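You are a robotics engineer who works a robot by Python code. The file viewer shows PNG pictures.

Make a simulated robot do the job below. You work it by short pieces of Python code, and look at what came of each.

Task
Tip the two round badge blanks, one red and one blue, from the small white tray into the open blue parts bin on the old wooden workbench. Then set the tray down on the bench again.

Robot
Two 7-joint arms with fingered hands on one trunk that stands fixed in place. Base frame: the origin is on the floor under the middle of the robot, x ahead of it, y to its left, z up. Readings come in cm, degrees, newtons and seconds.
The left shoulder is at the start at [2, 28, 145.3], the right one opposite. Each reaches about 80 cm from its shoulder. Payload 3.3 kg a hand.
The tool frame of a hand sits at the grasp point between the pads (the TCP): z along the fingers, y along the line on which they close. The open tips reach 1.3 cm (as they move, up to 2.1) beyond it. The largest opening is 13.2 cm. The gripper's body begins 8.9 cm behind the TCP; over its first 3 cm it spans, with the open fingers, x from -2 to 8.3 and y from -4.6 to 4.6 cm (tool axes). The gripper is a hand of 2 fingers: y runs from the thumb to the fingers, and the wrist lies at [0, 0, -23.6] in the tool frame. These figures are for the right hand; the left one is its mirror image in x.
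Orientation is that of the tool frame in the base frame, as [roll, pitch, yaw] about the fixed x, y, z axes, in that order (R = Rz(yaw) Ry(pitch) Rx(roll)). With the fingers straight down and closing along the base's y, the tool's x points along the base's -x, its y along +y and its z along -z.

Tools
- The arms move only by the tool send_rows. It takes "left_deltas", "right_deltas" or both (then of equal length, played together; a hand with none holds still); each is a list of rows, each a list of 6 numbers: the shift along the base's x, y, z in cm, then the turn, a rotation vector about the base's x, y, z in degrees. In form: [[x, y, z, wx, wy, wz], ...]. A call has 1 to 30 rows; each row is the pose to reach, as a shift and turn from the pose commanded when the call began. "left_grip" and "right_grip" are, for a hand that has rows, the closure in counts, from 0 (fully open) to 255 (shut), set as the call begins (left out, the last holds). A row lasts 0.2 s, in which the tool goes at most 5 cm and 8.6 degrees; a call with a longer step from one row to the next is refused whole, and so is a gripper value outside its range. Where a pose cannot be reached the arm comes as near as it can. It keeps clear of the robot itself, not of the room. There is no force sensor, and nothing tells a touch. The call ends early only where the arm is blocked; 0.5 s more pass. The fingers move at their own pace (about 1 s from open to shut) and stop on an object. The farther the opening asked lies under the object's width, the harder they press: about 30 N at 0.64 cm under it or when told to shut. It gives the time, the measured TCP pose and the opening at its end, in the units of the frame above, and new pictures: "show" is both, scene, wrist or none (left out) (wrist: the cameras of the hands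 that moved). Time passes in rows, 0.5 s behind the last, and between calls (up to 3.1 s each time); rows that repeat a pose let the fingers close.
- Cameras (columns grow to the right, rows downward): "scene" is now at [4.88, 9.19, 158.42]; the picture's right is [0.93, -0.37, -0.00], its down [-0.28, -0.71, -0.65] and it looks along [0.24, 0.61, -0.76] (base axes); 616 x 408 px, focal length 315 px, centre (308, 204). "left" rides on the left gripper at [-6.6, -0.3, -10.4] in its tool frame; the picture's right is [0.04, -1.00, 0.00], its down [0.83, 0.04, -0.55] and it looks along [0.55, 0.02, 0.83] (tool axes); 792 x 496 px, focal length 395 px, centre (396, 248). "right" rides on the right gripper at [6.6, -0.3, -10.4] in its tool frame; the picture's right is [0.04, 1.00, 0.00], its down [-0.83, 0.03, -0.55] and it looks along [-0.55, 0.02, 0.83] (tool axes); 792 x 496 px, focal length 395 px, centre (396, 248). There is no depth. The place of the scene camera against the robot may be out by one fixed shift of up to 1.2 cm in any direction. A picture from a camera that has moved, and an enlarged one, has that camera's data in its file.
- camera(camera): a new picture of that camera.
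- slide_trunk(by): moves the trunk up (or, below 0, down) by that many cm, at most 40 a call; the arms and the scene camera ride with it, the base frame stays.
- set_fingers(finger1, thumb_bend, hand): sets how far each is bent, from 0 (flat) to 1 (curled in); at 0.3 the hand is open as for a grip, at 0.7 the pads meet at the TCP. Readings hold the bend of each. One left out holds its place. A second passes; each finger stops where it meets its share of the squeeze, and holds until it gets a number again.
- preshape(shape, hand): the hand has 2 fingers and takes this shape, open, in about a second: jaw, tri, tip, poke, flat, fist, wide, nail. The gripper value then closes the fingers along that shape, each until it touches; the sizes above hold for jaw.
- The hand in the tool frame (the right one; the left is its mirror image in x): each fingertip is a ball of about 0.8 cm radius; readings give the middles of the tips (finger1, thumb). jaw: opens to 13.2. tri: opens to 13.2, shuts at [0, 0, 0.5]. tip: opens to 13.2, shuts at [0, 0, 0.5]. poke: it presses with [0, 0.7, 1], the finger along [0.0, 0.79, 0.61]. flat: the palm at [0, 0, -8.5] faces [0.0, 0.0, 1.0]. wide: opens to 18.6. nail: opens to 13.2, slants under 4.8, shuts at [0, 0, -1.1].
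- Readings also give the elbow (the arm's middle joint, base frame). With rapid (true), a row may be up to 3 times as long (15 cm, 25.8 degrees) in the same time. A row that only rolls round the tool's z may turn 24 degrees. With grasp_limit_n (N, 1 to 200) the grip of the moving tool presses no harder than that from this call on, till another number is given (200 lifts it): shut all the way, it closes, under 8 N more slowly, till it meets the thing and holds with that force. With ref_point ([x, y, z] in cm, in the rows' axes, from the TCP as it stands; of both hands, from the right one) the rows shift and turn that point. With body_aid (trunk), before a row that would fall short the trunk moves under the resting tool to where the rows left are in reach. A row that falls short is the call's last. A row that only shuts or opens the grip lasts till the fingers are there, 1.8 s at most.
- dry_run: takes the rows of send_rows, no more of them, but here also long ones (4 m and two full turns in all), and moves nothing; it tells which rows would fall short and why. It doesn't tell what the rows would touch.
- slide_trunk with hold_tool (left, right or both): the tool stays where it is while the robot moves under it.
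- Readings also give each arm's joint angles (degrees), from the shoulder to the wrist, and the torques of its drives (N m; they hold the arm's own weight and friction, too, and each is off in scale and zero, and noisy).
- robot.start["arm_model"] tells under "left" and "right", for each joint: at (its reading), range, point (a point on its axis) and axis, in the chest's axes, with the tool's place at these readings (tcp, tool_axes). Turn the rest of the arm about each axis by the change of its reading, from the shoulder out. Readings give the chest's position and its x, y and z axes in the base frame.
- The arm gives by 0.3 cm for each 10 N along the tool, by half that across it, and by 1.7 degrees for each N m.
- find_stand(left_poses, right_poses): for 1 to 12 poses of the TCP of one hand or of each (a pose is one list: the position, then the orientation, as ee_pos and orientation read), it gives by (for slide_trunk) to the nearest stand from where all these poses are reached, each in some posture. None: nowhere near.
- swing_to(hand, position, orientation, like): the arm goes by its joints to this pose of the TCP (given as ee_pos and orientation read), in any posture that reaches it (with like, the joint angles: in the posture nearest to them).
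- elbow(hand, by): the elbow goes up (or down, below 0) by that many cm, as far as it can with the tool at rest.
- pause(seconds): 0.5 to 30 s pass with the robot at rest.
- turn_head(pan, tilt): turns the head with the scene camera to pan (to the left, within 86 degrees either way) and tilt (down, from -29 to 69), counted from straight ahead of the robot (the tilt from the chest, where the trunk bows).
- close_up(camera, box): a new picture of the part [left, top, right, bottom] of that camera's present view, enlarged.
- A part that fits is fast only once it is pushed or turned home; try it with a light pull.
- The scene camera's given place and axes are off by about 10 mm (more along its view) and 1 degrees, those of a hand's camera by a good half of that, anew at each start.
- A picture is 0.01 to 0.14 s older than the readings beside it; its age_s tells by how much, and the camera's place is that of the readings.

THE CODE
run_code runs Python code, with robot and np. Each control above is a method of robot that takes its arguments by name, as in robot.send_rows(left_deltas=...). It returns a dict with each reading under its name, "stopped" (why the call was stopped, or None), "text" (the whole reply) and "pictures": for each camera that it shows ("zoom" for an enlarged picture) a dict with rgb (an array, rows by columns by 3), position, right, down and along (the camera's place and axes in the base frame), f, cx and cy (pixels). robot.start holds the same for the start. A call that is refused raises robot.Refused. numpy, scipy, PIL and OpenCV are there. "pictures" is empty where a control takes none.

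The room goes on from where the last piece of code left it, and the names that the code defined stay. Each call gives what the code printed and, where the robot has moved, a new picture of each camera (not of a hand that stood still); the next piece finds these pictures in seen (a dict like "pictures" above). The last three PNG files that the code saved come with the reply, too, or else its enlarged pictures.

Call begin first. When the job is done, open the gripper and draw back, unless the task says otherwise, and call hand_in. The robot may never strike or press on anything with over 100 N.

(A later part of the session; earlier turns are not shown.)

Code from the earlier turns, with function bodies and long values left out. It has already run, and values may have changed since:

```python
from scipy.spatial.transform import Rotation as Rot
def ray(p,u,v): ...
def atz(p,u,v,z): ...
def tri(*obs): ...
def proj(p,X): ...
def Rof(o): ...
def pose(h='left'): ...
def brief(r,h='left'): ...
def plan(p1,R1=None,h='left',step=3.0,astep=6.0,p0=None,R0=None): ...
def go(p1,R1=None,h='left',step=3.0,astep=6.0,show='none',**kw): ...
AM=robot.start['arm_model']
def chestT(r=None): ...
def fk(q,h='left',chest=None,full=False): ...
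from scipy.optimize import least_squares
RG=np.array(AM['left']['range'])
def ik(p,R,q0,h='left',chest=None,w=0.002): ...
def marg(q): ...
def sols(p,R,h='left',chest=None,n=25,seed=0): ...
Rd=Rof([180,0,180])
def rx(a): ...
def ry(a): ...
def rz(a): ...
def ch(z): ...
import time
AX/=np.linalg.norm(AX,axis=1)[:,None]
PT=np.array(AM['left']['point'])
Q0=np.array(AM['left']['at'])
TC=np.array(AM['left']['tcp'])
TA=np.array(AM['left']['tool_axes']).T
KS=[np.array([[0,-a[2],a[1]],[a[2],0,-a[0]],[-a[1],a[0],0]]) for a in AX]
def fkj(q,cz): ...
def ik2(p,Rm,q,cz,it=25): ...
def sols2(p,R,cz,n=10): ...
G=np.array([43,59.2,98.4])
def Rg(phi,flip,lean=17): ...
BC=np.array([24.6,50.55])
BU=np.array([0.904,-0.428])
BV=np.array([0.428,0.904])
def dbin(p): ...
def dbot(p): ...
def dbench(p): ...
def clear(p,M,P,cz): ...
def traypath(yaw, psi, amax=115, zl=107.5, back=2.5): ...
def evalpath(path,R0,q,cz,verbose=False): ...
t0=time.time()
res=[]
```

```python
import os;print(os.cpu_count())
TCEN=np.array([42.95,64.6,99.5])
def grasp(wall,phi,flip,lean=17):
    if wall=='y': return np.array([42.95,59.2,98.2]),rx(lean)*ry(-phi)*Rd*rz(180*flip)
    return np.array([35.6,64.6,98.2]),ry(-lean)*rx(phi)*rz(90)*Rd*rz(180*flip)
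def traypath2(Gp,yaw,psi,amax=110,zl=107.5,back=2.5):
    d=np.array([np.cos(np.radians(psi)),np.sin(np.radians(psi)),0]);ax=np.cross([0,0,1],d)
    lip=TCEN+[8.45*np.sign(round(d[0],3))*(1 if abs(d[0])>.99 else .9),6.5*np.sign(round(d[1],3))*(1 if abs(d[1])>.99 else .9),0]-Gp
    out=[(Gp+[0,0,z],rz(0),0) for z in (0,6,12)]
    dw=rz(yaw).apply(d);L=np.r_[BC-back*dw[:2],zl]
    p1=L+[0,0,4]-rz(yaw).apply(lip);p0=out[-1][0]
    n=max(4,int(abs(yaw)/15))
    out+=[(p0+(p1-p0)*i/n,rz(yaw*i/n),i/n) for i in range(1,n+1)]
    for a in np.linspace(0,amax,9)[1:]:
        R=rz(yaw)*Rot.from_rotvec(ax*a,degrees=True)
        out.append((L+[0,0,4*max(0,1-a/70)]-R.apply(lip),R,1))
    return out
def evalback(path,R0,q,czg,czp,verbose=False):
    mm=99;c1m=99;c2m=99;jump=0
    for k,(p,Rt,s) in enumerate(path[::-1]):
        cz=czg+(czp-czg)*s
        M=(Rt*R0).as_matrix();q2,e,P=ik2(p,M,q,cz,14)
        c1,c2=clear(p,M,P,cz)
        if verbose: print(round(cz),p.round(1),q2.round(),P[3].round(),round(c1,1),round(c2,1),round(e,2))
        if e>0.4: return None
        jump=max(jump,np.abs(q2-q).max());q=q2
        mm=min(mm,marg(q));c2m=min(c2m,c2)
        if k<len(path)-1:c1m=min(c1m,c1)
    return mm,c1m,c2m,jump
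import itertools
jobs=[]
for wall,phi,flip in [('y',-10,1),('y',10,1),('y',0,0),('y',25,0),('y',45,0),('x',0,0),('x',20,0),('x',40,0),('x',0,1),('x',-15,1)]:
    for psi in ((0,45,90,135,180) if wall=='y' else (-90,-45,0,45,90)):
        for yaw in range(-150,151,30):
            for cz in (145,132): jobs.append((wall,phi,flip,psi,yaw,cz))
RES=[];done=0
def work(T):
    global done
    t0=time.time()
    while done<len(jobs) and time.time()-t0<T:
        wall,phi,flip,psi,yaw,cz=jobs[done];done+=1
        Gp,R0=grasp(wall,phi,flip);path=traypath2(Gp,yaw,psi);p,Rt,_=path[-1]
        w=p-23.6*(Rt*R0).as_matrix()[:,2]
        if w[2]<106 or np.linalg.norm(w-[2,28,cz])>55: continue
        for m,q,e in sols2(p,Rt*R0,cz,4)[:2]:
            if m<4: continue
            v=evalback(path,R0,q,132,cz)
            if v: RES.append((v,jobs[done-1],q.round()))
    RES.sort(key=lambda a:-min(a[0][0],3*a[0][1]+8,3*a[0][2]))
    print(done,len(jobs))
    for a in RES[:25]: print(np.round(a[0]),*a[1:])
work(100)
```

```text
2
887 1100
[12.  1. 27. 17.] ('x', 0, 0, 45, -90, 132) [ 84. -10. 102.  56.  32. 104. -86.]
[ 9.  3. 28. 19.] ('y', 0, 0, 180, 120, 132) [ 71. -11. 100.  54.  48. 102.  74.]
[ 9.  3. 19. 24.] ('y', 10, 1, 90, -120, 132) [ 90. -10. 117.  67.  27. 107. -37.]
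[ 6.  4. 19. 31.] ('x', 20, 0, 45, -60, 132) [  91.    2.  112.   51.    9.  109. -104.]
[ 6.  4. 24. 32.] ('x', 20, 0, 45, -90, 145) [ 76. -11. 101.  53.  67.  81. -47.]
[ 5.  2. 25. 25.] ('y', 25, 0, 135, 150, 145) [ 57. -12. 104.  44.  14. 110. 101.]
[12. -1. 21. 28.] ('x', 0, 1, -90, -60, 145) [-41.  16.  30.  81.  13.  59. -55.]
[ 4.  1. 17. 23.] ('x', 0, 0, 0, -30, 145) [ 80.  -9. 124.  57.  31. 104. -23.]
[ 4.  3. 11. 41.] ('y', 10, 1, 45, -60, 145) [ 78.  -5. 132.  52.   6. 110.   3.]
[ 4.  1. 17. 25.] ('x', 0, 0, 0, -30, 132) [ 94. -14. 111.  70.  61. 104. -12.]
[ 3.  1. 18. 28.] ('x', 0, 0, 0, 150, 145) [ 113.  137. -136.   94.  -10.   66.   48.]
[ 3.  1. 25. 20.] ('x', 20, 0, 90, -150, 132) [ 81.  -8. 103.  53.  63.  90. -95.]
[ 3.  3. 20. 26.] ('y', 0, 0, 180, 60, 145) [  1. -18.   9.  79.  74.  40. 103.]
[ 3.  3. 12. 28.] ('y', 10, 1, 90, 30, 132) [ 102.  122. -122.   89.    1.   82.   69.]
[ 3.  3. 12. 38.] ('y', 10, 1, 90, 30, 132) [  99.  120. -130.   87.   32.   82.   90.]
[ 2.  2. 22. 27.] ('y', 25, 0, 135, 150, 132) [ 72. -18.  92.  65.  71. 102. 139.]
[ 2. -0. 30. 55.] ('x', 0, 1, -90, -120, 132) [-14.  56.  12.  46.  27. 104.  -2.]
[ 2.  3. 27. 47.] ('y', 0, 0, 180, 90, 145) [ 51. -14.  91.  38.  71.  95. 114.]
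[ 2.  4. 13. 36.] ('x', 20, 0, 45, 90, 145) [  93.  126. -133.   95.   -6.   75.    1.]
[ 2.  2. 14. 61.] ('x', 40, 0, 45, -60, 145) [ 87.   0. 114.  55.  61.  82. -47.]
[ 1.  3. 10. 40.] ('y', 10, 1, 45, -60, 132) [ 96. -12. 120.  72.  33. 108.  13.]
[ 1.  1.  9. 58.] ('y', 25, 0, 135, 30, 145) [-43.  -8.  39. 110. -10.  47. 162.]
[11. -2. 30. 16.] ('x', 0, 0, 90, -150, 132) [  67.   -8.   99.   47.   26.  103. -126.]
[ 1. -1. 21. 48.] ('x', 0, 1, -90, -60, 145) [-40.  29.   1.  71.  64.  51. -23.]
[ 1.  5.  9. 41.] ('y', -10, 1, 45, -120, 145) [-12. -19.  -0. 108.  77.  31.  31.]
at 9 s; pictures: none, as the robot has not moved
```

```python
from scipy.spatial.transform import Slerp
def lipof(Rt,Gp):
    g=Rt.inv().apply([0,0,-1.]);h=g[:2];n=np.linalg.norm(h)
    if n<1e-6: return TCEN-Gp,np.array([0,0.]),0
    h=h/n;tilt=np.degrees(np.arccos(np.clip(-g[2],-1,1)))
    l=np.array([8.45*np.tanh(3*h[0]),6.5*np.tanh(2*h[1]),0])
    return TCEN+l-Gp,h,tilt
def pourpath(Gp,yaw0,yaw,psi,amax=120,n=12):
    d=np.array([np.cos(np.radians(psi)),np.sin(np.radians(psi)),0]);ax=np.cross([0,0,1],d)
    out=[]
    for s in np.linspace(0,1,n+1):
        Rt=rz(yaw0+(yaw-yaw0)*s)*Rot.from_rotvec(ax*amax*s,degrees=True)
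        lip,_,_=lipof(Rot.from_rotvec(ax*50,degrees=True),Gp)
        dw=rz(yaw0+(yaw-yaw0)*s).apply(d)
        L=np.r_[BC-2*dw[:2],107.5+4*max(0,1-amax*s/70)]
        out.append((L-Rt.apply(lip),Rt,1))
    pre=[(Gp+[0,0,z],rz(0),0) for z in (0,6,12)]
    p0=pre[-1][0];p1=out[0][0];m=max(4,int(abs(yaw0)/15))
    pre+=[(p0+(p1-p0)*i/m,rz(yaw0*i/m),i/m) for i in range(1,m)]
    return pre+out
t0=time.time();FIN=[]
for g in [('y',45,0),('y',25,0),('x',35,0)]:
  Gp,R0=grasp(*g)
  for psi in ((0,45,90) if g[0]=='y' else (0,45,90)):
    for yaw in range(-180,180,30):
      for cz in (146,136,126):
        p,Rt,_=pourpath(Gp,0,yaw,psi,n=1)[-1];M=(Rt*R0).as_matrix();w=p-23.6*M[:,2]
        if np.linalg.norm(w-[2,28,cz])>55: continue
        for m,q,e in sols2(p,Rt*R0,cz,4)[:2]:
            c=clear(p,M,fkj(q,cz)[3],cz)
            if m>10 and c[0]>1 and c[1]>2: FIN.append((m,c,g,psi,yaw,cz,q,M[:,2],e))
FIN.sort(key=lambda a:-a[0])
for a in FIN[:40]: print(round(a[0]),np.round(a[1]),*a[2:6],a[6].round(),a[7],a[8].round())
print(len(FIN),time.time()-t0)
```

```text
28 [ 5. 28.] ('y', 45, 0) 0 150 136 [  82.  114. -119.   82.    9.   71.  -32.] [ 0.71 -0.65 -0.27] [ -7.  56. 136.]
26 [ 5. 25.] ('y', 45, 0) 0 150 126 [ 64. 121. -96.  88.  18.  72. -14.] [ 0.71 -0.65 -0.27] [ -9.  54. 131.]
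23 [13. 18.] ('x', 35, 0) 45 90 136 [  76.  124. -117.   92.   16.   91.   25.] [ 0.52 -0.85 -0.11] [-12.  53. 138.]
22 [ 5. 25.] ('y', 45, 0) 0 150 126 [  48.  115. -100.   81.   62.   68.   14.] [ 0.71 -0.65 -0.27] [ -6.  55. 132.]
20 [ 1. 26.] ('y', 25, 0) 0 150 126 [ 108.  118. -127.   77.   25.   84.   -6.] [ 0.7  -0.71  0.07] [ -8.  55. 121.]
20 [ 7. 30.] ('y', 25, 0) 90 30 146 [-30.  43.   8.  51.  60.  95. -70.] [ 0.81 -0.55  0.2 ] [ -6.  48. 127.]
19 [ 8. 30.] ('y', 25, 0) 45 90 146 [-41.  56.   4.  55.  65.  88. -30.] [ 0.78 -0.62  0.01] [ -6.  52. 132.]
19 [ 6. 22.] ('y', 45, 0) 0 -180 136 [  42.  117. -127.  109.   65.   28.  -16.] [ 0.94 -0.21 -0.27] [ -7.  55. 144.]
19 [ 6. 26.] ('y', 45, 0) 90 0 136 [-45.  57.  18.  66.  65.  89. -53.] [ 0.71 -0.69  0.16] [ -7.  53. 124.]
19 [12. 16.] ('x', 35, 0) 0 -90 146 [-36.  -2. -16. 125.  65.  20. -14.] [0.57 0.8  0.18] [-13.  26. 121.]
18 [ 8. 22.] ('y', 25, 0) 45 90 126 [  75.  122. -117.   88.   66.   69.  -18.] [ 0.78 -0.62  0.01] [-11.  54. 128.]
18 [11. 22.] ('y', 45, 0) 45 90 136 [  42.  121. -120.  103.   66.   43.  -47.] [ 0.89 -0.39 -0.22] [ -7.  54. 145.]
18 [ 2. 31.] ('y', 25, 0) 0 -180 146 [-48.  51.  -6.  67.  65.  58. -10.] [ 0.96 -0.26  0.07] [-10.  50. 132.]
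18 [13. 18.] ('x', 35, 0) 45 90 136 [  83.  121. -129.   87.   56.   91.   58.] [ 0.52 -0.85 -0.11] [-11.  54. 136.]
17 [ 5. 33.] ('y', 45, 0) 0 150 146 [-31.  70. -25.  48.  67.  76.   6.] [ 0.71 -0.65 -0.27] [ -1.  55. 135.]
17 [ 5. 28.] ('y', 45, 0) 0 150 136 [  72.  106. -130.   74.   58.   67.    1.] [ 0.71 -0.65 -0.27] [ -4.  57. 136.]
16 [ 3. 32.] ('x', 35, 0) 90 -150 136 [ 80.  -7. 109.  48.  64.  89. -86.] [-0.69  0.72 -0.11] [ 31.  27. 130.]
16 [ 3. 15.] ('x', 35, 0) 90 30 126 [  65.  131. -119.  107.   40.   73.   -0.] [ 0.69 -0.72 -0.11] [-14.  52. 132.]
16 [13. 15.] ('x', 35, 0) 45 90 126 [  78.  131. -102.   96.   33.   93.   59.] [ 0.52 -0.85 -0.11] [-15.  52. 129.]
15 [ 2. 21.] ('y', 25, 0) 0 -180 126 [  74.  132. -129.  108.   53.   44.  -10.] [ 0.96 -0.26  0.07] [-15.  51. 129.]
15 [ 1. 30.] ('y', 25, 0) 0 150 136 [-29.  59.  11.  50.  59. 100.  18.] [ 0.7  -0.71  0.07] [ -3.  53. 122.]
15 [ 6. 22.] ('y', 45, 0) 0 -180 136 [  71.  132. -126.  112.   28.   35.  -27.] [ 0.94 -0.21 -0.27] [-15.  51. 140.]
15 [ 7. 17.] ('y', 45, 0) 90 30 126 [ -51.   22.   82.  119.  -39.   44. -109.] [ 0.96 -0.24  0.16] [-18.  41. 110.]
14 [11. 13.] ('x', 35, 0) 45 120 136 [  54.  133. -132.  123.   51.   52.   26.] [ 0.87 -0.48 -0.11] [-14.  51. 145.]
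14 [ 3. 28.] ('x', 35, 0) 90 30 146 [-52.  62. -17.  67.  67.  76.   5.] [ 0.69 -0.72 -0.11] [ -7.  53. 135.]
14 [11. 24.] ('x', 35, 0) 0 -180 146 [-52.  48.  10.  71.  66.  84.  94.] [ 0.8  -0.57  0.18] [-11.  50. 132.]
14 [ 7. 14.] ('y', 25, 0) 90 60 126 [ -51.   10.   80.  130.  -33.   35. -112.] [ 0.98 -0.08  0.2 ] [-19.  36. 108.]
14 [11. 23.] ('y', 45, 0) 45 -90 136 [ 103.   -8.  131.   71.   54.  101. -141.] [-0.89  0.39 -0.22] [ 31.  26. 141.]
14 [ 5. 17.] ('x', 35, 0) 90 90 146 [-52.  45. -31. 121.  68.   9. -52.] [ 0.97  0.24 -0.11] [-13.  48. 131.]
13 [ 3. 21.] ('x', 35, 0) 90 30 136 [  88.  127. -134.   98.    5.   74.  -31.] [ 0.69 -0.72 -0.11] [-14.  52. 135.]
13 [11. 13.] ('x', 35, 0) 0 -180 126 [  81.  134. -122.  105.   58.   67.   99.] [ 0.8  -0.57  0.18] [-17.  50. 128.]
12 [11. 19.] ('y', 45, 0) 45 90 126 [  35.  135. -105.  108.   67.   46.  -34.] [ 0.89 -0.39 -0.22] [ -9.  51. 141.]
12 [ 7. 28.] ('y', 45, 0) 90 30 146 [-54.  51.  -6.  79.  69.  53. -87.] [ 0.96 -0.24  0.16] [-11.  50. 133.]
11 [ 6. 19.] ('y', 45, 0) 0 -180 126 [  37.  136. -110.  118.   55.   33.   -7.] [ 0.94 -0.21 -0.27] [-10.  50. 141.]
10 [11. 29.] ('x', 35, 0) 45 -60 126 [ 97.  -5. 105.  54.  26. 105. -97.] [-0.87  0.48 -0.11] [ 31.  28. 129.]
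10 [11. 18.] ('x', 35, 0) 0 -180 136 [ 102.  137. -135.   98.   27.   75.   71.] [ 0.8  -0.57  0.18] [-17.  49. 130.]
10 [ 9. 15.] ('y', 25, 0) 45 120 126 [  46.  137. -125.  125.   70.   34.  -50.] [ 0.99 -0.15  0.01] [-13.  50. 139.]
37 33.2611083984375
at 9 s; pictures: none, as the robot has not moved
```

```python
t0=time.time();R3=[]
for g in [('y',45,0),('y',35,0)]:
  Gp,R0=grasp(*g)
  for psi,yaws in [(0,(135,150,165)),(25,(100,120,140)),(45,(70,90,110)),(70,(30,50,70)),(90,(-10,10,30))]:
    for yaw in yaws:
      for cz in (145,137):
        p,Rt,_=pourpath(Gp,0,yaw,psi,n=1)[-1]
        q,e,P=ik2(p,(Rt*R0).as_matrix(),[-40,60,0,65,60,75,-40],cz,30)
        if e>.3 or marg(q)<8: continue
        for yaw0 in sorted({yaw,yaw//2,0}):
            v=evalback(pourpath(Gp,yaw0,yaw,psi),R0,q,133,cz)
            if v: R3.append((v,g,psi,yaw0,yaw,cz,q))
R3.sort(key=lambda a:-min(a[0][0],3*a[0][1]+8,3*a[0][2]))
for a in R3[:25]: print(np.round(a[0]),*a[1:6],a[6].round())
print(len(R3),time.time()-t0)
Gp,R0=grasp('y',40,0)
evalback(pourpath(Gp,90,90,45),R0,[-40,60,0,65,60,75,-40],133,142,True)
```

```text
0 13.565773487091064
142 [ 23.4  54.7 120. ] [-66.  91. -48.  69.  84.  19. -28.] [  1.  57. 140.] 10.4 25.4 18.45
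at 9 s; pictures: none, as the robot has not moved
```

```python
t0=time.time();R3=[];nf=0
for g in [('y',45,0),('y',30,0)]:
  Gp,R0=grasp(*g)
  for psi,yaws in [(0,(150,165)),(25,(110,130)),(45,(70,90,110)),(70,(30,55)),(90,(0,20))]:
    for yaw in yaws:
      for cz in (144,135):
        p,Rt,_=pourpath(Gp,0,yaw,psi,n=1)[-1]
        for m,q,e in sols2(p,Rt*R0,cz,7)[:3]:
          if m<8: continue
          nf+=1
          for yaw0 in sorted({yaw,yaw//2}):
            v=evalback(pourpath(Gp,yaw0,yaw,psi),R0,q,133,cz)
            if v: R3.append((v,g,psi,yaw0,yaw,cz,q))
R3.sort(key=lambda a:-min(a[0][0],3*a[0][1]+8,3*a[0][2]))
for a in R3[:25]: print(np.round(a[0]),*a[1:6],a[6].round())
print(nf,len(R3),time.time()-t0)
Gp,R0=grasp('y',45,0)
evalback(pourpath(Gp,90,90,45),R0,[42,121,-120,103,66,43,-47],133,136,True)
```

```text
[ 1.  2. 16. 48.] ('y', 30, 0) 25 65 130 144 [ 117.  132. -135.   82.  -19.   65.  -77.]
[ 1.  2. 11. 48.] ('y', 30, 0) 45 45 90 144 [ 126.  127. -129.   70.  -64.   70. -126.]
[ 1.  2. 11. 50.] ('y', 30, 0) 45 45 90 144 [ 112.  127. -137.   80.  -12.   74.  -90.]
[ 1.  2. 16. 33.] ('y', 30, 0) 45 90 90 144 [ 126.  127. -129.   70.  -64.   70. -126.]
[ 1.  2. 16. 47.] ('y', 30, 0) 45 90 90 144 [ 112.  127. -137.   80.  -12.   74.  -90.]
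78 5 27.26746678352356
136 [ 23.4  54.7 120. ] [  45.  122. -120.  103.   63.   43.  -48.] [ -8.  54. 145.] 11.2 21.8 0.0
136 [ 25.   53.1 120.8] [  29.  129. -104.  115.   52.   36.  -56.] [ -6.  52. 150.] 13.8 19.9 0.0
136 [ 26.7  51.4 121.2] [ 18. 137. -91. 124.  43.  28. -59.] [ -4.  50. 155.] 15.2 17.1 0.0
136 [ 28.4  49.7 121.2] [ 20. 143. -76. 131.  22.  20. -59.] [ -5.  48. 157.] 16.0 14.6 0.0
136 [ 30.1  48.  120.8] [ 31. 138. -56. 135.  -9.  12. -54.] [ -7.  49. 154.] 16.2 12.8 0.0
136 [ 31.7  46.4 119.9] [ 24. 132. -35. 137. -29.   5. -45.] [ -3.  51. 154.] 15.9 12.0 0.0
136 [ 33.1  45.  119.3] [  6. 131. -10. 136. -43.   4. -34.] [  3.  50. 155.] 15.6 12.3 0.0
136 [ 34.4  43.7 118.3] [-14. 133.  13. 133. -56.   5. -26.] [ 10.  49. 155.] 14.8 13.7 0.0
136 [ 35.5  42.6 117. ] [-33. 137.  33. 126. -70.   7. -23.] [ 16.  47. 154.] 13.7 15.8 0.0
136 [ 36.3  41.8 115.5] [-46. 145.  42. 118. -79.   9. -23.] [ 22.  43. 152.] 12.5 18.4 0.0
136 [ 36.9  41.2 113.8] [-57. 147.  47. 108. -84.  11. -26.] [ 25.  42. 149.] 11.1 21.4 2.99
at 9 s; pictures: none, as the robot has not moved
```

```python
def fkv(Q,cz):
    n=len(Q);R=np.tile(np.eye(3),(n,1,1));t=np.tile([0.5,0.25,0.],(n,1));t[:,2]=cz;P=[]
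    for i in range(7):
        P.append(R@PT[i]+t);th=np.radians(Q[:,i]-Q0[i])[:,None,None];K=KS[i]
        Ri=np.eye(3)+np.sin(th)*K+(1-np.cos(th))*(K@K)
        t=t+np.einsum('nij,nj->ni',R,PT[i]-Ri@PT[i]);R=R@Ri
    return R@TC+t,R@TA,np.stack(P,1)
SPL=np.array([(0,0,-6),(0,0,-11),(0,0,-17),(0,0,-23.6),(-6.6,0,-11)]);SPR=np.array([4,5,4.5,5,2.8,6,6,6])
def clearv(p,M,P,cz):
    X=np.concatenate([p[:,None]+np.einsum('nij,kj->nki',M,SPL),np.stack([P[:,3]+(P[:,5]-P[:,3])*s for s in (0,.33,.66)],1)],1)
    def sd(E):
        E=np.stack(E,-1);return np.linalg.norm(np.maximum(E,0),axis=-1)+np.minimum(E.max(-1),0)
    d=X[...,:2]-BC;a=sd([abs(d@BU)-10.4,abs(d@BV)-8.2,X[...,2]-104.6])
    b=sd([np.linalg.norm(X[...,:2]-[28,75.2],axis=-1)-3.3,X[...,2]-112])
    d=X[...,:2]-[26.3,30.8];c=sd([-(d@[0.716,0.698]),-(d@[-0.698,0.716]),X[...,2]-96])
    e=sd([72-X[...,1],X[...,2]-118])
    c1=np.minimum(np.minimum(a,b),np.minimum(c,e))-SPR
    c2=sd([abs(X[:,:5,0])-13,abs(X[:,:5,1])-35,X[:,:5,2]-np.reshape(cz,(-1,1))-10,np.reshape(cz,(-1,1))-12-X[:,:5,2]])-SPR[:5]
    return c1,c2
TILT=np.array([0,0,0,0,15,30,45,60,75,90,105,120.]);NK=len(TILT);SZ=np.array([0,0,.5]+[1]*9)
def hinge(x): return np.maximum(x,0)
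def unpack(x): return x[:NK*7].reshape(NK,7),x[-4],x[-3],x[-2],x[-1]
def tstate(x,wall,flip):
    Q,phi,lean,czg,czp=unpack(x);Gp,R0=grasp(wall,phi,flip,lean);R0=R0.as_matrix()
    cz=czg+(czp-czg)*SZ;p,M,P=fkv(Q,cz);T=M@R0.T
    g=-T[:,2,:];tilt=np.degrees(np.arccos(np.clip(-g[:,2],-1,1)));h=g[:,:2]/(np.linalg.norm(g[:,:2],axis=1)[:,None]+1e-9)
    l=np.c_[8.45*np.tanh(3*h[:,0]),6.5*np.tanh(2*h[:,1]),np.zeros(NK)];l[:4]=0
    lip=p+np.einsum('nij,nj->ni',T,TCEN+l-Gp)
    return Q,Gp,cz,p,M,P,T,tilt,h,lip
def resid(x,wall,flip):
    Q,Gp,cz,p,M,P,T,tilt,h,lip=tstate(x,wall,flip)
    r=[3*(p[0]-Gp),3*(p[1]-Gp-[0,0,11]),60*T[:4,2,:2].ravel(),60*T[:2,0,1],30*hinge(-T[:2,0,0]),30*hinge(-T[:4,2,2]),tilt[4:]-TILT[4:]]
    dist=np.linalg.norm(lip[:,:2]-BC,axis=1)
    r+=[2*hinge(dist-np.array([99,99,16,10,8,5,3,2,1,1,1,1])),2*hinge(np.array([0,0,111,111,110,109,108,107,107,107,107,107])-lip[:,2]),hinge(lip[2:,2]-np.array([115,115,114,113,112,110,108,108,108,108]))]
    pin=np.array([0,-1.]) if wall=='y' else np.array([-1.,0])
    r+=[20*hinge(h[7:]@pin-0.35),10*np.diff(h[7:],axis=0).ravel(),3*np.diff(h[4:8],axis=0).ravel()]
    mg=np.minimum(Q-RG[:,0],RG[:,1]-Q);r+=[0.2*hinge(24-mg).ravel(),0.05*np.diff(Q,axis=0).ravel()]
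    c1,c2=clearv(p,M,P,cz);r+=[2*hinge(np.r_[1.0,[3.]*(NK-1)][:,None]-c1).ravel(),hinge(4-c2).ravel(),[0.05*(x[-1]-x[-2]),0.1*(x[-3]-17)]]
    return np.concatenate(r)
def optim(wall,flip,x0,nf=40):
    lo=np.r_[np.tile(RG[:,0],NK),-30,10,115,115];hi=np.r_[np.tile(RG[:,1],NK),50,27,146,146]
    s=least_squares(resid,np.clip(x0,lo+.1,hi-.1),bounds=(lo,hi),args=(wall,flip),max_nfev=nf,x_scale=10)
    return s
def seed(wall,flip,phi,q,psi,yaw,cz):
    Gp,R0=grasp(wall,phi,flip);pp=pourpath(Gp,0,yaw,psi,n=8);path=[pp[0],pp[2],pp[4]]+pp[-9:];Q=[]
    for p,Rt,s in path:
        q,e,P=ik2(p,(Rt*R0).as_matrix(),q,cz,8);Q.append(q)
    return np.r_[np.ravel(Q),phi,17,cz,cz]
OP=[]
t0=time.time()
s=optim('y',0,seed('y',0,35,[-50,125,-10,98,0,-18,-155],60,50,134));print(s.cost,time.time()-t0)
def showx(x,wall,flip):
    Q,Gp,cz,p,M,P,T,tilt,h,lip=tstate(x,wall,flip);c1,c2=clearv(p,M,P,cz);print('phi,lean,cz',x[-4:])
    for k in range(NK): print(Q[k].round(),round(marg(Q[k])),'tilt',round(tilt[k]),'psi',round(np.degrees(np.arctan2(h[k,1],h[k,0]))),'lip',lip[k].round(),'z',M[k][:,2],'el',P[k,3].round(),c1[k].min().round(),c2[k].min().round())
showx(s.x,'y',0)
```

```text
38.36519795692625 4.703466176986694
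phi,lean,cz [ 29.13  10.46 129.68 132.71]
[ -43.  125.   -9.   95.  -11.   -2. -151.] 21 tilt 0 psi 51 lip [ 43.  65. 100.] z [ 0.48  0.15 -0.86] el [ 15.  52. 140.] 0.0 23.0
[ -19.  128.  -13.  100.  -26.    7. -152.] 19 tilt 0 psi -170 lip [ 43.  65. 110.] z [ 0.49  0.16 -0.86] el [ 10.  51. 145.] 7.0 22.0
[  -2.  124.  -23.  119.  -33.   -5. -149.] 23 tilt 0 psi 147 lip [ 36.  61. 111.] z [ 0.48  0.18 -0.86] el [  5.  53. 147.] 6.0 16.0
[  11.  122.  -32.  132.  -37.  -13. -149.] 12 tilt 0 psi 44 lip [ 32.  58. 111.] z [ 0.48  0.16 -0.86] el [  2.  54. 147.] 6.0 11.0
[  27.  115.  -32.  132.  -41.    1. -148.] 12 tilt 15 psi 109 lip [ 30.  57. 111.] z [ 0.55 -0.12 -0.83] el [ -1.  55. 144.] 10.0 10.0
[  45.  121.  -43.  130.  -39.   24. -145.] 14 tilt 30 psi 99 lip [ 29.  54. 113.] z [ 0.52 -0.35 -0.78] el [ -6.  54. 144.] 14.0 12.0
[  45.  125.  -45.  127.  -51.   42. -135.] 17 tilt 45 psi 65 lip [ 27.  52. 108.] z [ 0.25 -0.45 -0.85] el [ -7.  53. 145.] 13.0 9.0
[  46.  124.  -49.  119.  -47.   49. -113.] 23 tilt 60 psi 56 lip [ 24.  52. 107.] z [ 0.31 -0.54 -0.78] el [ -7.  53. 144.] 14.0 12.0
[  54.  123.  -62.  111.  -39.   58. -102.] 24 tilt 75 psi 53 lip [ 24.  51. 107.] z [ 0.43 -0.65 -0.63] el [ -8.  54. 142.] 13.0 14.0
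[ 66. 122. -77. 101. -33.  67. -94.] 25 tilt 90 psi 50 lip [ 24.  50. 107.] z [ 0.55 -0.71 -0.43] el [-10.  54. 139.] 8.0 17.0
[ 81. 120. -93.  89. -30.  78. -87.] 27 tilt 105 psi 46 lip [ 24.  50. 108.] z [ 0.63 -0.75 -0.21] el [-10.  55. 135.] 4.0 19.0
[  95.  121. -100.   81.  -31.   86.  -80.] 26 tilt 118 psi 43 lip [ 24.  50. 112.] z [ 0.68 -0.73 -0.01] el [-10.  54. 131.] 2.0 22.0
at 9 s; pictures: none, as the robot has not moved
```

```python
OP=[(s.cost,'y',0,s.x)]
JB=[]
for g in [('y',35,0),('y',0,1),('x',25,0),('x',0,1)]:
    Gp,R0=grasp(*g)
    for m,q,e in sols2(Gp,R0,133,14)[:4]:
        for psi,yaw in ([(0,120),(0,-120),(90,0),(180,30),(45,70),(45,-70),(135,0)] if g[0]=='y' else [(0,0),(90,60),(-90,0),(45,90),(45,-90),(-45,-90),(-90,60)]):
            JB.append((g,q,psi,yaw))
jd=0
def work2(T):
    global jd
    t0=time.time()
    while jd<len(JB) and time.time()-t0<T:
        g,q,psi,yaw=JB[jd];jd+=1
        s=optim(g[0],g[2],seed(g[0],g[2],g[1],q,psi,yaw,134),25);OP.append((s.cost,g[0],g[2],s.x))
    OP.sort(key=lambda a:a[0]);print(jd,len(JB),[(round(a[0]),a[1],a[2]) for a in OP[:15]])
work2(110)
```

```text
36 105 [(17, 'y', 0), (19, 'y', 0), (20, 'y', 0), (27, 'y', 1), (38, 'y', 0), (38, 'y', 0), (48, 'y', 1), (67, 'y', 1), (93, 'y', 0), (105, 'y', 1), (113, 'y', 0), (118, 'y', 0), (134, 'y', 0), (144, 'y', 1), (149, 'y', 0)]
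at 9 s; pictures: none, as the robot has not moved
```

```python
work2(110)
```

```text
75 105 [(16, 'x', 0), (16, 'x', 0), (17, 'y', 0), (19, 'y', 0), (20, 'x', 0), (20, 'y', 0), (21, 'y', 1), (27, 'y', 1), (28, 'x', 0), (34, 'y', 1), (38, 'y', 0), (38, 'y', 0), (43, 'x', 0), (48, 'y', 1), (51, 'y', 1)]
at 9 s; pictures: none, as the robot has not moved
```

```python
work2(100)
for a in OP[:5]: print(a[:3]);showx(a[3],a[1],a[2])
```

```text
t 0 psi 43 lip [ 43.  65. 100.] z [ 0.33  0.11 -0.94] el [  9.  56. 138.] 1.0 27.0
[ 72.  88. -81.  82. -60.  -4.  85.] 24 tilt 0 psi -177 lip [ 43.  65. 111.] z [ 0.34  0.11 -0.94] el [  6.  57. 141.] 4.0 26.0
[ 67. 103. -76. 100. -60.   0.  82.] 24 tilt 0 psi 83 lip [ 36.  62. 112.] z [ 0.35  0.06 -0.94] el [ -1.  57. 143.] 6.0 22.0
[ 61. 115. -69. 114. -60.   6.  81.] 24 tilt 0 psi 42 lip [ 31.  58. 115.] z [ 0.35  0.02 -0.94] el [ -6.  55. 145.] 8.0 17.0
[ 55. 122. -68. 121. -59.  23.  83.] 23 tilt 15 psi 80 lip [ 31.  55. 113.] z [ 0.23 -0.22 -0.95] el [ -8.  54. 148.] 11.0 11.0
[ 51. 123. -68. 121. -58.  33.  95.] 23 tilt 30 psi 73 lip [ 29.  53. 110.] z [ 0.13 -0.39 -0.91] el [ -8.  54. 149.] 11.0 9.0
[ 50. 123. -70. 119. -58.  44. 113.] 24 tilt 45 psi 64 lip [ 27.  52. 108.] z [ 0.11 -0.54 -0.83] el [ -8.  54. 149.] 12.0 9.0
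[ 55. 123. -75. 114. -57.  55. 130.] 24 tilt 60 psi 56 lip [ 25.  52. 107.] z [ 0.18 -0.68 -0.71] el [ -9.  54. 148.] 14.0 11.0
[ 67. 123. -85. 107. -58.  66. 138.] 24 tilt 75 psi 54 lip [ 24.  51. 107.] z [ 0.31 -0.8  -0.52] el [-10.  54. 145.] 12.0 11.0
[ 81. 123. -98.  98. -59.  75. 142.] 24 tilt 90 psi 52 lip [ 25.  49. 108.] z [ 0.46 -0.84 -0.29] el [-11.  54. 141.] 8.0 12.0
[  94.  126. -113.   90.  -60.   85.  142.] 21 tilt 105 psi 50 lip [ 25.  49. 108.] z [ 0.61 -0.79 -0.05] el [-13.  53. 137.] 3.0 14.0
[ 107.  134. -127.   83.  -62.   93.  137.] 13 tilt 120 psi 51 lip [ 24.  49. 108.] z [ 0.74 -0.64  0.21] el [-15.  50. 132.] 3.0 15.0
(np.float64(12.510201038956518), 'x', 1)
phi,lean,cz [  6.55  19.69 141.3  139.24]
[  69.   80. -105.   73.  -36.    0.   89.] 42 tilt 0 psi 42 lip [ 43.  65. 100.] z [ 0.33  0.11 -0.94] el [  9.  56. 138.] 1.0 27.0
[ 82.  88. -92.  83. -61.  -4.  86.] 23 tilt 0 psi -176 lip [ 43.  65. 110.] z [ 0.34  0.11 -0.93] el [  6.  57. 141.] 4.0 26.0
[ 73. 105. -82. 101. -60.  -1.  83.] 24 tilt 0 psi 81 lip [ 35.  63. 112.] z [ 0.34  0.09 -0.94] el [ -2.  57. 142.] 5.0 22.0
[ 64. 118. -72. 115. -60.   5.  83.] 24 tilt 0 psi 100 lip [ 30.  59. 115.] z [ 0.35  0.05 -0.94] el [ -8.  55. 145.] 8.0 17.0
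[ 57. 123. -70. 121. -59.  22.  83.] 23 tilt 15 psi 79 lip [ 31.  55. 113.] z [ 0.24 -0.21 -0.95] el [ -9.  54. 148.] 11.0 11.0
[ 51. 123. -70. 121. -58.  33.  95.] 23 tilt 30 psi 72 lip [ 29.  53. 110.] z [ 0.13 -0.38 -0.92] el [ -8.  54. 149.] 11.0 9.0
[ 50. 123. -70. 119. -57.  43. 113.] 24 tilt 45 psi 65 lip [ 27.  52. 108.] z [ 0.12 -0.54 -0.84] el [ -8.  54. 149.] 12.0 9.0
[ 55. 123. -75. 114. -58.  55. 130.] 24 tilt 60 psi 57 lip [ 25.  52. 107.] z [ 0.18 -0.68 -0.71] el [ -9.  54. 148.] 14.0 11.0
[ 67. 123. -85. 107. -58.  65. 138.] 24 tilt 75 psi 55 lip [ 25.  50. 107.] z [ 0.31 -0.8  -0.52] el [-10.  54. 145.] 12.0 11.0
[ 81. 123. -98.  98. -60.  75. 141.] 24 tilt 90 psi 53 lip [ 25.  50. 108.] z [ 0.46 -0.84 -0.29] el [-11.  54. 141.] 8.0 12.0
[  94.  126. -112.   90.  -61.   84.  142.] 21 tilt 105 psi 51 lip [ 25.  50. 108.] z [ 0.61 -0.79 -0.05] el [-13.  53. 137.] 3.0 14.0
[ 108.  134. -127.   83.  -62.   92.  137.] 13 tilt 120 psi 52 lip [ 25.  49. 108.] z [ 0.73 -0.65  0.21] el [-15.  50. 132.] 3.0 15.0
(np.float64(13.924265491208976), 'x', 1)
phi,lean,cz [  5.39  19.09 141.72 138.8 ]
[ 52.  78. -81.  70. -41.   0.  83.] 43 tilt 0 psi 47 lip [ 43.  65. 100.] z [ 0.32  0.09 -0.94] el [  9.  56. 137.] 1.0 28.0
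[ 68.  87. -77.  81. -62.  -3.  84.] 22 tilt 0 psi -180 lip [ 43.  65. 111.] z [ 0.33  0.09 -0.94] el [  6.  57. 141.] 4.0 26.0
[ 64. 105. -74. 102. -60.   1.  86.] 24 tilt 0 psi 92 lip [ 35.  62. 112.] z [ 0.33  0.07 -0.94] el [ -2.  57. 143.] 6.0 21.0
[ 59. 118. -68. 114. -60.   7.  87.] 24 tilt 0 psi 3 lip [ 30.  60. 115.] z [ 0.33  0.05 -0.94] el [ -7.  55. 146.] 8.0 17.0
[ 54. 123. -64. 122. -59.  24.  87.] 22 tilt 15 psi 81 lip [ 31.  55. 114.] z [ 0.23 -0.23 -0.95] el [ -8.  54. 148.] 12.0 11.0
[ 47. 124. -65. 121. -58.  34.  98.] 23 tilt 30 psi 68 lip [ 29.  53. 110.] z [ 0.1  -0.38 -0.92] el [ -7.  54. 150.] 11.0 9.0
[ 46. 124. -65. 120. -56.  45. 119.] 23 tilt 45 psi 60 lip [ 27.  52. 108.] z [ 0.09 -0.54 -0.84] el [ -7.  54. 150.] 12.0 9.0
[ 52. 123. -72. 115. -55.  56. 137.] 24 tilt 60 psi 54 lip [ 25.  52. 107.] z [ 0.17 -0.69 -0.7 ] el [ -8.  54. 148.] 14.0 10.0
[ 67. 123. -83. 108. -57.  66. 144.] 24 tilt 75 psi 52 lip [ 25.  50. 107.] z [ 0.32 -0.8  -0.51] el [-10.  54. 144.] 12.0 11.0
[ 83. 123. -96.  99. -60.  75. 148.] 24 tilt 90 psi 50 lip [ 25.  50. 108.] z [ 0.47 -0.84 -0.28] el [-11.  54. 140.] 8.0 12.0
[  96.  127. -111.   90.  -60.   84.  148.] 20 tilt 105 psi 48 lip [ 25.  50. 108.] z [ 0.61 -0.79 -0.04] el [-13.  53. 136.] 3.0 14.0
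[ 108.  135. -126.   84.  -62.   93.  140.] 12 tilt 120 psi 49 lip [ 24.  49. 108.] z [ 0.74 -0.64  0.22] el [-15.  50. 132.] 3.0 15.0
(np.float64(16.245240724044553), 'x', 0)
phi,lean,cz [ 20.35  14.04 129.9  134.19]
[110.  15. 124.  95.  35.  -4. -19.] 23 tilt 0 psi 60 lip [ 43.  65. 100.] z [ 0.23  0.35 -0.91] el [ 29.  38. 138.] 1.0 23.0
[127.  11. 117. 100.  36.  10. -25.] 30 tilt 0 psi -143 lip [ 43.  65. 110.] z [ 0.23  0.35 -0.91] el [ 25.  36. 146.] 3.0 22.0
[136.  14. 113. 116.  37.   2. -50.] 28 tilt 0 psi 42 lip [ 36.  62. 112.] z [ 0.28  0.31 -0.91] el [ 22.  38. 151.] 5.0 18.0
[146.  19. 108. 123.  41.   3. -79.] 21 tilt 0 psi 57 lip [ 32.  57. 115.] z [ 0.36  0.21 -0.91] el [ 18.  40. 156.] 9.0 16.0
[148.  17.  98. 123.  37.  12. -99.] 21 tilt 15 psi 9 lip [ 31.  55. 113.] z [ 0.18  0.26 -0.95] el [ 17.  39. 157.] 7.0 17.0
[ 145.    6.   99.  121.   29.   28. -103.] 23 tilt 30 psi 25 lip [ 28.  54. 113.] z [-0.07  0.26 -0.96] el [ 19.  34. 158.] 10.0 16.0
[139.   2. 103. 116.  23.  44. -97.] 25 tilt 45 psi 35 lip [ 25.  54. 111.] z [-0.35  0.19 -0.92] el [ 22.  32. 156.] 12.0 17.0
[130.   2. 110. 106.  21.  61. -93.] 25 tilt 60 psi 44 lip [ 23.  51. 109.] z [-0.59  0.09 -0.81] el [ 25.  32. 152.] 12.0 18.0
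[118.   1. 116.  90.  20.  75. -91.] 24 tilt 75 psi 45 lip [ 24.  50. 107.] z [-0.76  0.17 -0.63] el [ 28.  31. 147.] 11.0 20.0
[105.  -1. 116.  72.  22.  87. -93.] 22 tilt 90 psi 47 lip [ 24.  51. 107.] z [-0.86  0.31 -0.41] el [ 31.  30. 141.] 11.0 23.0
[ 92.  -6. 110.  59.  26.  94. -95.] 17 tilt 105 psi 50 lip [ 24.  51. 107.] z [-0.83  0.54 -0.17] el [ 31.  28. 135.] 12.0 25.0
[ 81. -12. 101.  51.  31.  98. -94.] 11 tilt 120 psi 52 lip [ 24.  52. 108.] z [-0.71  0.7   0.09] el [ 31.  24. 129.] 11.0 26.0
(np.float64(16.46982258589474), 'x', 0)
phi,lean,cz [ 20.74  14.81 130.89 134.66]
[ 93.   8. 105.  92.  56. -15.  -6.] 28 tilt 0 psi 61 lip [ 43.  65. 100.] z [ 0.24  0.35 -0.91] el [ 31.  35. 132.] 1.0 22.0
[111.   7. 100.  98.  59.  -1. -15.] 25 tilt 0 psi -146 lip [ 43.  65. 111.] z [ 0.24  0.35 -0.9 ] el [ 29.  34. 141.] 3.0 22.0
[125.  13. 100. 115.  56.  -2. -47.] 28 tilt 0 psi 51 lip [ 35.  63. 113.] z [ 0.28  0.32 -0.9 ] el [ 25.  37. 148.] 6.0 18.0
[142.  21. 104. 122.  48.   2. -81.] 22 tilt 0 psi 58 lip [ 32.  58. 115.] z [ 0.37  0.2  -0.91] el [ 19.  41. 155.] 8.0 16.0
[ 146.   19.   96.  123.   41.   14. -102.] 21 tilt 15 psi 19 lip [ 31.  55. 112.] z [ 0.18  0.21 -0.96] el [ 17.  40. 157.] 7.0 17.0
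[ 144.    9.   98.  120.   32.   27. -103.] 24 tilt 30 psi 29 lip [ 28.  54. 112.] z [-0.06  0.22 -0.97] el [ 19.  35. 157.] 10.0 17.0
[136.   4. 102. 116.  26.  41. -98.] 27 tilt 45 psi 37 lip [ 25.  53. 110.] z [-0.33  0.19 -0.92] el [ 22.  33. 155.] 11.0 17.0
[128.   3. 109. 106.  25.  58. -94.] 26 tilt 60 psi 46 lip [ 23.  50. 108.] z [-0.57  0.1  -0.82] el [ 25.  32. 152.] 11.0 18.0
[117.   1. 115.  89.  24.  72. -92.] 24 tilt 75 psi 47 lip [ 24.  50. 107.] z [-0.74  0.2  -0.64] el [ 29.  31. 147.] 11.0 21.0
[105.  -0. 116.  72.  25.  86. -92.] 23 tilt 90 psi 49 lip [ 24.  51. 107.] z [-0.84  0.33 -0.42] el [ 31.  30. 141.] 11.0 23.0
[ 92.  -5. 111.  57.  28.  94. -93.] 18 tilt 105 psi 51 lip [ 24.  51. 107.] z [-0.82  0.54 -0.18] el [ 31.  28. 135.] 12.0 25.0
[ 81. -11. 102.  50.  32.  99. -93.] 12 tilt 120 psi 53 lip [ 24.  52. 108.] z [-0.71  0.7   0.08] el [ 31.  25. 130.] 10.0 26.0
at 9 s; pictures: none, as the robot has not moved
```

```python
print(jd,len(JB))
for a in [a for a in OP if a[1]=='y'][:5]: print(a[:3]);showx(a[3],a[1],a[2])
```

```text
0.23 -0.85] el [  8.  50. 128.] -0.0 26.0
[  8.  56.   7.  87. -63. -43. 150.] 21 tilt 0 psi -165 lip [ 43.  65. 110.] z [ 0.5   0.24 -0.83] el [  7.  52. 131.] 7.0 22.0
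[-21.  63.  23. 107. -61. -23. 141.] 23 tilt 0 psi -122 lip [ 39.  57. 111.] z [ 0.55 -0.02 -0.84] el [  0.  54. 133.] 6.0 16.0
[-42.  61.  40. 119. -62. -12. 129.] 22 tilt 0 psi -108 lip [ 35.  50. 111.] z [ 0.51 -0.2  -0.84] el [ -5.  54. 134.] 6.0 13.0
[-42.  52.  42. 119. -61.  -0. 124.] 23 tilt 15 psi 166 lip [ 31.  54. 110.] z [ 0.59 -0.4  -0.7 ] el [ -7.  52. 132.] 7.0 12.0
[-43.  39.  47. 120. -60.   8. 126.] 23 tilt 30 psi 161 lip [ 30.  52. 109.] z [ 0.7  -0.48 -0.53] el [-11.  48. 128.] 8.0 13.0
[-44.  29.  54. 118. -61.  17. 133.] 22 tilt 45 psi 152 lip [ 28.  52. 108.] z [ 0.79 -0.48 -0.37] el [-13.  44. 127.] 9.0 13.0
[-43.  27.  56. 113. -61.  27. 146.] 23 tilt 60 psi 140 lip [ 27.  51. 107.] z [ 0.84 -0.49 -0.23] el [-14.  43. 126.] 11.0 14.0
[-44.  27.  57. 103. -61.  43. 148.] 22 tilt 75 psi 138 lip [ 26.  50. 108.] z [ 0.86 -0.51 -0.02] el [-14.  43. 126.] 11.0 15.0
[-43.  28.  55.  90. -60.  59. 148.] 23 tilt 90 psi 137 lip [ 26.  50. 108.] z [ 0.87 -0.45  0.2 ] el [-13.  44. 126.] 9.0 17.0
[-39.  25.  51.  79. -60.  72. 148.] 24 tilt 105 psi 136 lip [ 25.  50. 108.] z [ 0.86 -0.31  0.4 ] el [-12.  42. 124.] 8.0 19.0
[-34.  19.  50.  71. -60.  82. 148.] 24 tilt 120 psi 135 lip [ 25.  50. 108.] z [ 0.81 -0.09  0.58] el [-11.  40. 122.] 5.0 20.0
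(np.float64(18.686319807842693), 'y', 0)
phi,lean,cz [ 28.73  10.11 145.99 145.96]
[ 12.  52. -10.  65. -43. -28. 137.] 35 tilt 0 psi 44 lip [ 43.  65. 100.] z [ 0.48  0.15 -0.87] el [  9.  51. 129.] 0.0 27.0
[ 11.  59.   3.  82. -65. -34. 154.] 18 tilt 0 psi -172 lip [ 43.  65. 110.] z [ 0.49  0.15 -0.86] el [  8.  53. 132.] 7.0 23.0
[-15.  68.  14. 104. -62. -18. 149.] 22 tilt 0 psi -115 lip [ 40.  56. 111.] z [ 0.5  -0.08 -0.86] el [  2.  55. 135.] 6.0 17.0
[-37.  65.  31. 120. -61. -18. 148.] 23 tilt 0 psi 7 lip [ 35.  50. 111.] z [ 0.48 -0.15 -0.86] el [ -3.  55. 136.] 6.0 11.0
[-39.  56.  29. 120. -43. -18. 139.] 24 tilt 15 psi -172 lip [ 30.  52. 110.] z [ 0.69 -0.18 -0.7 ] el [ -6.  53. 133.] 6.0 11.0
[-43.  39.  28. 121. -24. -16. 126.] 23 tilt 30 psi -174 lip [ 29.  52. 109.] z [ 0.86 -0.06 -0.5 ] el [-11.  47. 128.] 6.0 11.0
[-44.  20.  24. 122.  -7.  -8. 113.] 22 tilt 45 psi 180 lip [ 27.  52. 108.] z [ 0.96  0.11 -0.27] el [-15.  39. 125.] 6.0 12.0
[-43.   7.  17. 120.   6.   5. 113.] 23 tilt 60 psi 168 lip [ 26.  51. 107.] z [ 0.96  0.27 -0.05] el [-15.  32. 123.] 6.0 13.0
[-42.   1.  14. 113.  15.  26. 115.] 24 tilt 75 psi 166 lip [ 26.  51. 107.] z [0.92 0.35 0.19] el [-15.  29. 123.] 5.0 13.0
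[-40.   0.  14. 103.  18.  49. 125.] 23 tilt 90 psi 164 lip [ 26.  51. 108.] z [0.85 0.3  0.42] el [-14.  29. 122.] 4.0 14.0
[-35.  -1.  21.  90.  14.  71. 140.] 22 tilt 105 psi 162 lip [ 26.  50. 108.] z [0.76 0.2  0.62] el [-13.  28. 121.] 3.0 17.0
[-29.  -7.  32.  80.   5.  89. 149.] 16 tilt 120 psi 159 lip [ 24.  49. 109.] z [0.61 0.21 0.77] el [-10.  26. 120.] 3.0 17.0
(np.float64(20.311518899449098), 'y', 0)
phi,lean,cz [ 31.94  10.03 145.97 146.  ]
[  7.  49.  -2.  66. -41. -28. 132.] 40 tilt 0 psi 46 lip [ 43.  65. 100.] z [ 0.52  0.14 -0.84] el [  7.  50. 128.] 0.0 27.0
[  5.  57.  10.  84. -62. -34. 150.] 22 tilt 0 psi -165 lip [ 43.  65. 110.] z [ 0.54  0.15 -0.83] el [  6.  53. 131.] 7.0 23.0
[-20.  62.  23. 104. -61. -22. 148.] 23 tilt 0 psi -134 lip [ 39.  58. 111.] z [ 0.55 -0.03 -0.83] el [  0.  54. 133.] 6.0 17.0
[-38.  58.  36. 117. -62. -17. 142.] 22 tilt 0 psi -133 lip [ 34.  53. 111.] z [ 0.53 -0.14 -0.83] el [ -5.  54. 134.] 6.0 13.0
[-38.  42.  48. 120. -56. -19. 124.] 24 tilt 17 psi -130 lip [ 26.  55. 113.] z [ 0.75 -0.03 -0.66] el [ -9.  49. 129.] 9.0 13.0
[-41.  37.  50. 120. -55.   6. 128.] 24 tilt 30 psi 178 lip [ 29.  52. 114.] z [ 0.81 -0.37 -0.46] el [-11.  47. 128.] 11.0 13.0
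[-43.  33.  50. 114. -60.  22. 138.] 23 tilt 45 psi 146 lip [ 28.  51. 108.] z [ 0.76 -0.56 -0.34] el [-12.  46. 128.] 10.0 14.0
[-43.  35.  50. 104. -60.  36. 147.] 23 tilt 60 psi 135 lip [ 27.  50. 107.] z [ 0.78 -0.6  -0.19] el [-12.  47. 128.] 11.0 16.0
[-43.  35.  49.  92. -60.  53. 147.] 23 tilt 75 psi 134 lip [ 26.  51. 107.] z [ 0.83 -0.56  0.03] el [-12.  46. 128.] 8.0 17.0
[-40.  33.  46.  80. -60.  67. 148.] 24 tilt 90 psi 133 lip [ 26.  50. 107.] z [ 0.85 -0.47  0.25] el [-11.  46. 127.] 8.0 19.0
[-36.  29.  43.  71. -60.  79. 148.] 24 tilt 105 psi 132 lip [ 25.  50. 107.] z [ 0.84 -0.29  0.46] el [-11.  44. 125.] 6.0 20.0
[-32.  23.  42.  63. -60.  91. 148.] 24 tilt 120 psi 132 lip [ 25.  50. 108.] z [ 0.77 -0.07  0.63] el [-10.  41. 123.] 5.0 21.0
(np.float64(20.91249787802322), 'y', 1)
phi,lean,cz [ 11.25  16.62 143.93 144.94]
[  80.   53. -123.   61.  -44.   -5.   13.] 24 tilt 0 psi 29 lip [ 43.  65. 100.] z [ 0.19  0.28 -0.94] el [ 21.  50. 139.] 1.0 28.0
[ 100.   61. -124.   75.  -60.   -8.   14.] 23 tilt 0 psi -137 lip [ 43.  65. 111.] z [ 0.2   0.28 -0.94] el [ 18.  52. 145.] 8.0 26.0
[ 104.   64. -126.  102.  -65.  -18.   29.] 19 tilt 0 psi 180 lip [ 40.  56. 111.] z [ 0.22  0.26 -0.94] el [ 17.  53. 147.] 7.0 18.0
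[ 106.   67. -128.  116.  -69.  -24.   42.] 15 tilt 0 psi 126 lip [ 34.  54. 111.] z [ 0.21  0.27 -0.94] el [ 15.  54. 147.] 7.0 13.0
[ 108.   66. -124.  118.  -62.  -13.   43.] 22 tilt 15 psi 105 lip [ 32.  53. 110.] z [ 0.26  0.02 -0.96] el [ 16.  54. 148.] 10.0 13.0
[ 112.   84. -121.  120.  -60.   -3.   39.] 24 tilt 30 psi 101 lip [ 29.  52. 109.] z [ 0.3  -0.19 -0.93] el [  8.  57. 146.] 11.0 13.0
[ 110.   99. -115.  116.  -61.   13.   31.] 23 tilt 45 psi 95 lip [ 28.  51. 108.] z [ 0.31 -0.42 -0.85] el [  1.  57. 143.] 12.0 13.0
[ 104.  105. -112.  105.  -62.   33.   26.] 22 tilt 60 psi 85 lip [ 27.  51. 107.] z [ 0.29 -0.62 -0.73] el [ -2.  57. 143.] 12.0 14.0
[ 102.  107. -115.   92.  -61.   52.   21.] 23 tilt 75 psi 81 lip [ 26.  51. 107.] z [ 0.37 -0.76 -0.54] el [ -4.  57. 143.] 10.0 16.0
[ 106.  110. -123.   82.  -60.   68.   23.] 24 tilt 90 psi 76 lip [ 25.  50. 108.] z [ 0.5  -0.8  -0.32] el [ -5.  56. 142.] 6.0 17.0
[ 115.  126. -127.   82.  -61.   73.   29.] 20 tilt 105 psi 71 lip [ 24.  50. 109.] z [ 0.71 -0.7  -0.08] el [-11.  53. 137.] 3.0 17.0
[ 126.  135. -134.   74.  -61.   80.   27.] 12 tilt 119 psi 68 lip [ 25.  49. 109.] z [ 0.82 -0.55  0.17] el [-12.  50. 132.] 3.0 18.0
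(np.float64(27.325732511739442), 'y', 1)
phi,lean,cz [  1.17  15.41 134.58 136.05]
[ 89.   9. 110.  58.  57.  13. 108.] 27 tilt 0 psi -136 lip [ 43.  65. 100.] z [ 0.02  0.27 -0.96] el [ 30.  35. 133.] 2.0 29.0
[105.   7. 108.  67.  61.  23. 100.] 23 tilt 0 psi -142 lip [ 43.  65. 111.] z [ 0.03  0.27 -0.96] el [ 30.  34. 141.] 8.0 29.0
[108.   2.  99. 103.  61.  11.  76.] 23 tilt 0 psi -61 lip [ 29.  65. 112.] z [-0.    0.27 -0.96] el [ 30.  32. 144.] 8.0 20.0
[114.  -5.  96. 123.  62.   7.  49.] 18 tilt 0 psi 82 lip [ 27.  61. 115.] z [ 0.06  0.25 -0.97] el [ 29.  28. 148.] 11.0 13.0
[124.  -2.  92. 131.  64.  25.  15.] 13 tilt 16 psi 77 lip [ 29.  57. 114.] z [-0.03  0.02 -1.  ] el [ 26.  30. 152.] 14.0 11.0
[121.   1.  91. 122.  62.  40.   8.] 22 tilt 30 psi 67 lip [ 27.  55. 112.] z [-0.27 -0.05 -0.96] el [ 27.  31. 151.] 15.0 12.0
[115.   1.  95. 116.  61.  49.   9.] 23 tilt 45 psi 65 lip [ 23.  53. 109.] z [-0.5  -0.11 -0.86] el [ 29.  31. 148.] 14.0 12.0
[111.   1. 103. 102.  61.  63.   9.] 23 tilt 60 psi 69 lip [ 23.  51. 108.] z [-0.71 -0.06 -0.7 ] el [ 29.  31. 146.] 14.0 14.0
[106.   0. 110.  84.  61.  78.  10.] 23 tilt 75 psi 70 lip [ 24.  51. 107.] z [-0.86  0.13 -0.5 ] el [ 30.  31. 143.] 14.0 17.0
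[ 98.  -2. 115.  69.  60.  91.  10.] 21 tilt 90 psi 72 lip [ 24.  51. 107.] z [-0.9   0.35 -0.26] el [ 31.  30. 139.] 13.0 19.0
[ 87.  -9. 112.  61.  61.  97.   8.] 14 tilt 105 psi 74 lip [ 24.  52. 107.] z [-0.82  0.57 -0.01] el [ 31.  26. 134.] 10.0 20.0
[ 75. -16. 106.  56.  60. 103.   8.] 7 tilt 119 psi 75 lip [ 24.  52. 107.] z [-0.67  0.7   0.25] el [ 30.  23. 128.] 7.0 20.0
at 9 s; pictures: none, as the robot has not moved
```

```python
best=[a for a in OP if a[1]=='y'][0];print(best[:3]);showx(best[3],'y',0)
Gp,RG0=grasp('y',30,0,20)
for m,q,e in sols2([43,56,118],RG0,145,20): print(round(m),q.round(),e.round())
for m,q,e in sols2([43,57,113],RG0,145,20): print(round(m),q.round(),e.round())
print(RG0.as_matrix(),RG0.as_euler('xyz',degrees=True))
```

```text
(np.float64(16.801152853082023), 'y', 0)
phi,lean,cz [ 29.28  15.89 145.99 145.06]
[  9.  51. -10.  70. -38. -34. 136.] 36 tilt 1 psi 47 lip [ 43.  65. 100.] z [ 0.48  0.23 -0.85] el [  8.  50. 128.] -0.0 26.0
[  8.  56.   7.  87. -63. -43. 150.] 21 tilt 0 psi -165 lip [ 43.  65. 110.] z [ 0.5   0.24 -0.83] el [  7.  52. 131.] 7.0 22.0
[-21.  63.  23. 107. -61. -23. 141.] 23 tilt 0 psi -122 lip [ 39.  57. 111.] z [ 0.55 -0.02 -0.84] el [  0.  54. 133.] 6.0 16.0
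[-42.  61.  40. 119. -62. -12. 129.] 22 tilt 0 psi -108 lip [ 35.  50. 111.] z [ 0.51 -0.2  -0.84] el [ -5.  54. 134.] 6.0 13.0
[-42.  52.  42. 119. -61.  -0. 124.] 23 tilt 15 psi 166 lip [ 31.  54. 110.] z [ 0.59 -0.4  -0.7 ] el [ -7.  52. 132.] 7.0 12.0
[-43.  39.  47. 120. -60.   8. 126.] 23 tilt 30 psi 161 lip [ 30.  52. 109.] z [ 0.7  -0.48 -0.53] el [-11.  48. 128.] 8.0 13.0
[-44.  29.  54. 118. -61.  17. 133.] 22 tilt 45 psi 152 lip [ 28.  52. 108.] z [ 0.79 -0.48 -0.37] el [-13.  44. 127.] 9.0 13.0
[-43.  27.  56. 113. -61.  27. 146.] 23 tilt 60 psi 140 lip [ 27.  51. 107.] z [ 0.84 -0.49 -0.23] el [-14.  43. 126.] 11.0 14.0
[-44.  27.  57. 103. -61.  43. 148.] 22 tilt 75 psi 138 lip [ 26.  50. 108.] z [ 0.86 -0.51 -0.02] el [-14.  43. 126.] 11.0 15.0
[-43.  28.  55.  90. -60.  59. 148.] 23 tilt 90 psi 137 lip [ 26.  50. 108.] z [ 0.87 -0.45  0.2 ] el [-13.  44. 126.] 9.0 17.0
[-39.  25.  51.  79. -60.  72. 148.] 24 tilt 105 psi 136 lip [ 25.  50. 108.] z [ 0.86 -0.31  0.4 ] el [-12.  42. 124.] 8.0 19.0
[-34.  19.  50.  71. -60.  82. 148.] 24 tilt 120 psi 135 lip [ 25.  50. 108.] z [ 0.81 -0.09  0.58] el [-11.  40. 122.] 5.0 20.0
17 [ -36.  130.   -5.  110.  -24.  -18. -146.] [ 15.  50. 159.]
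17 [  96.   -6.  101.  106.   65.  -30. -102.] [ 31.  28. 148.]
15 [  23.   12.   35.  110.    1. -100.   46.] [ 15.  36. 120.]
13 [  31.    5.   51.  109.  -38. -102.   65.] [ 19.  33. 121.]
11 [  20.   27.   11.  107.   57. -104.   18.] [ 13.  42. 122.]
5 [  81.   80.  -83.  106.  -66.  -30. -167.] [ 10.  56. 144.]
25 [ 20.   8.  39. 105.   1. -90.  42.] [ 14.  34. 119.]
24 [ 24.   7.  51. 103. -40. -91.  71.] [ 15.  34. 120.]
21 [ 105.    5.  126.  103.   41.  -27. -109.] [ 30.  33. 151.]
18 [ -48.  129.   -4.  105.  -16.  -21. -147.] [ 18.  51. 155.]
17 [ 81.  -6.  94.  99.  66. -40. -90.] [ 31.  28. 141.]
5 [ 15.  58.   4.  97. -78. -49. 167.] [  9.  53. 131.]
4 [ 110.   77. -132.  103.  -45.  -28. -168.] [ 11.  56. 146.]
[[-0.87  0.    0.5 ]
 [ 0.17  0.94  0.3 ]
 [-0.47  0.34 -0.81]] [157.2   28.02 168.83]
at 9 s; pictures: none, as the robot has not moved
```

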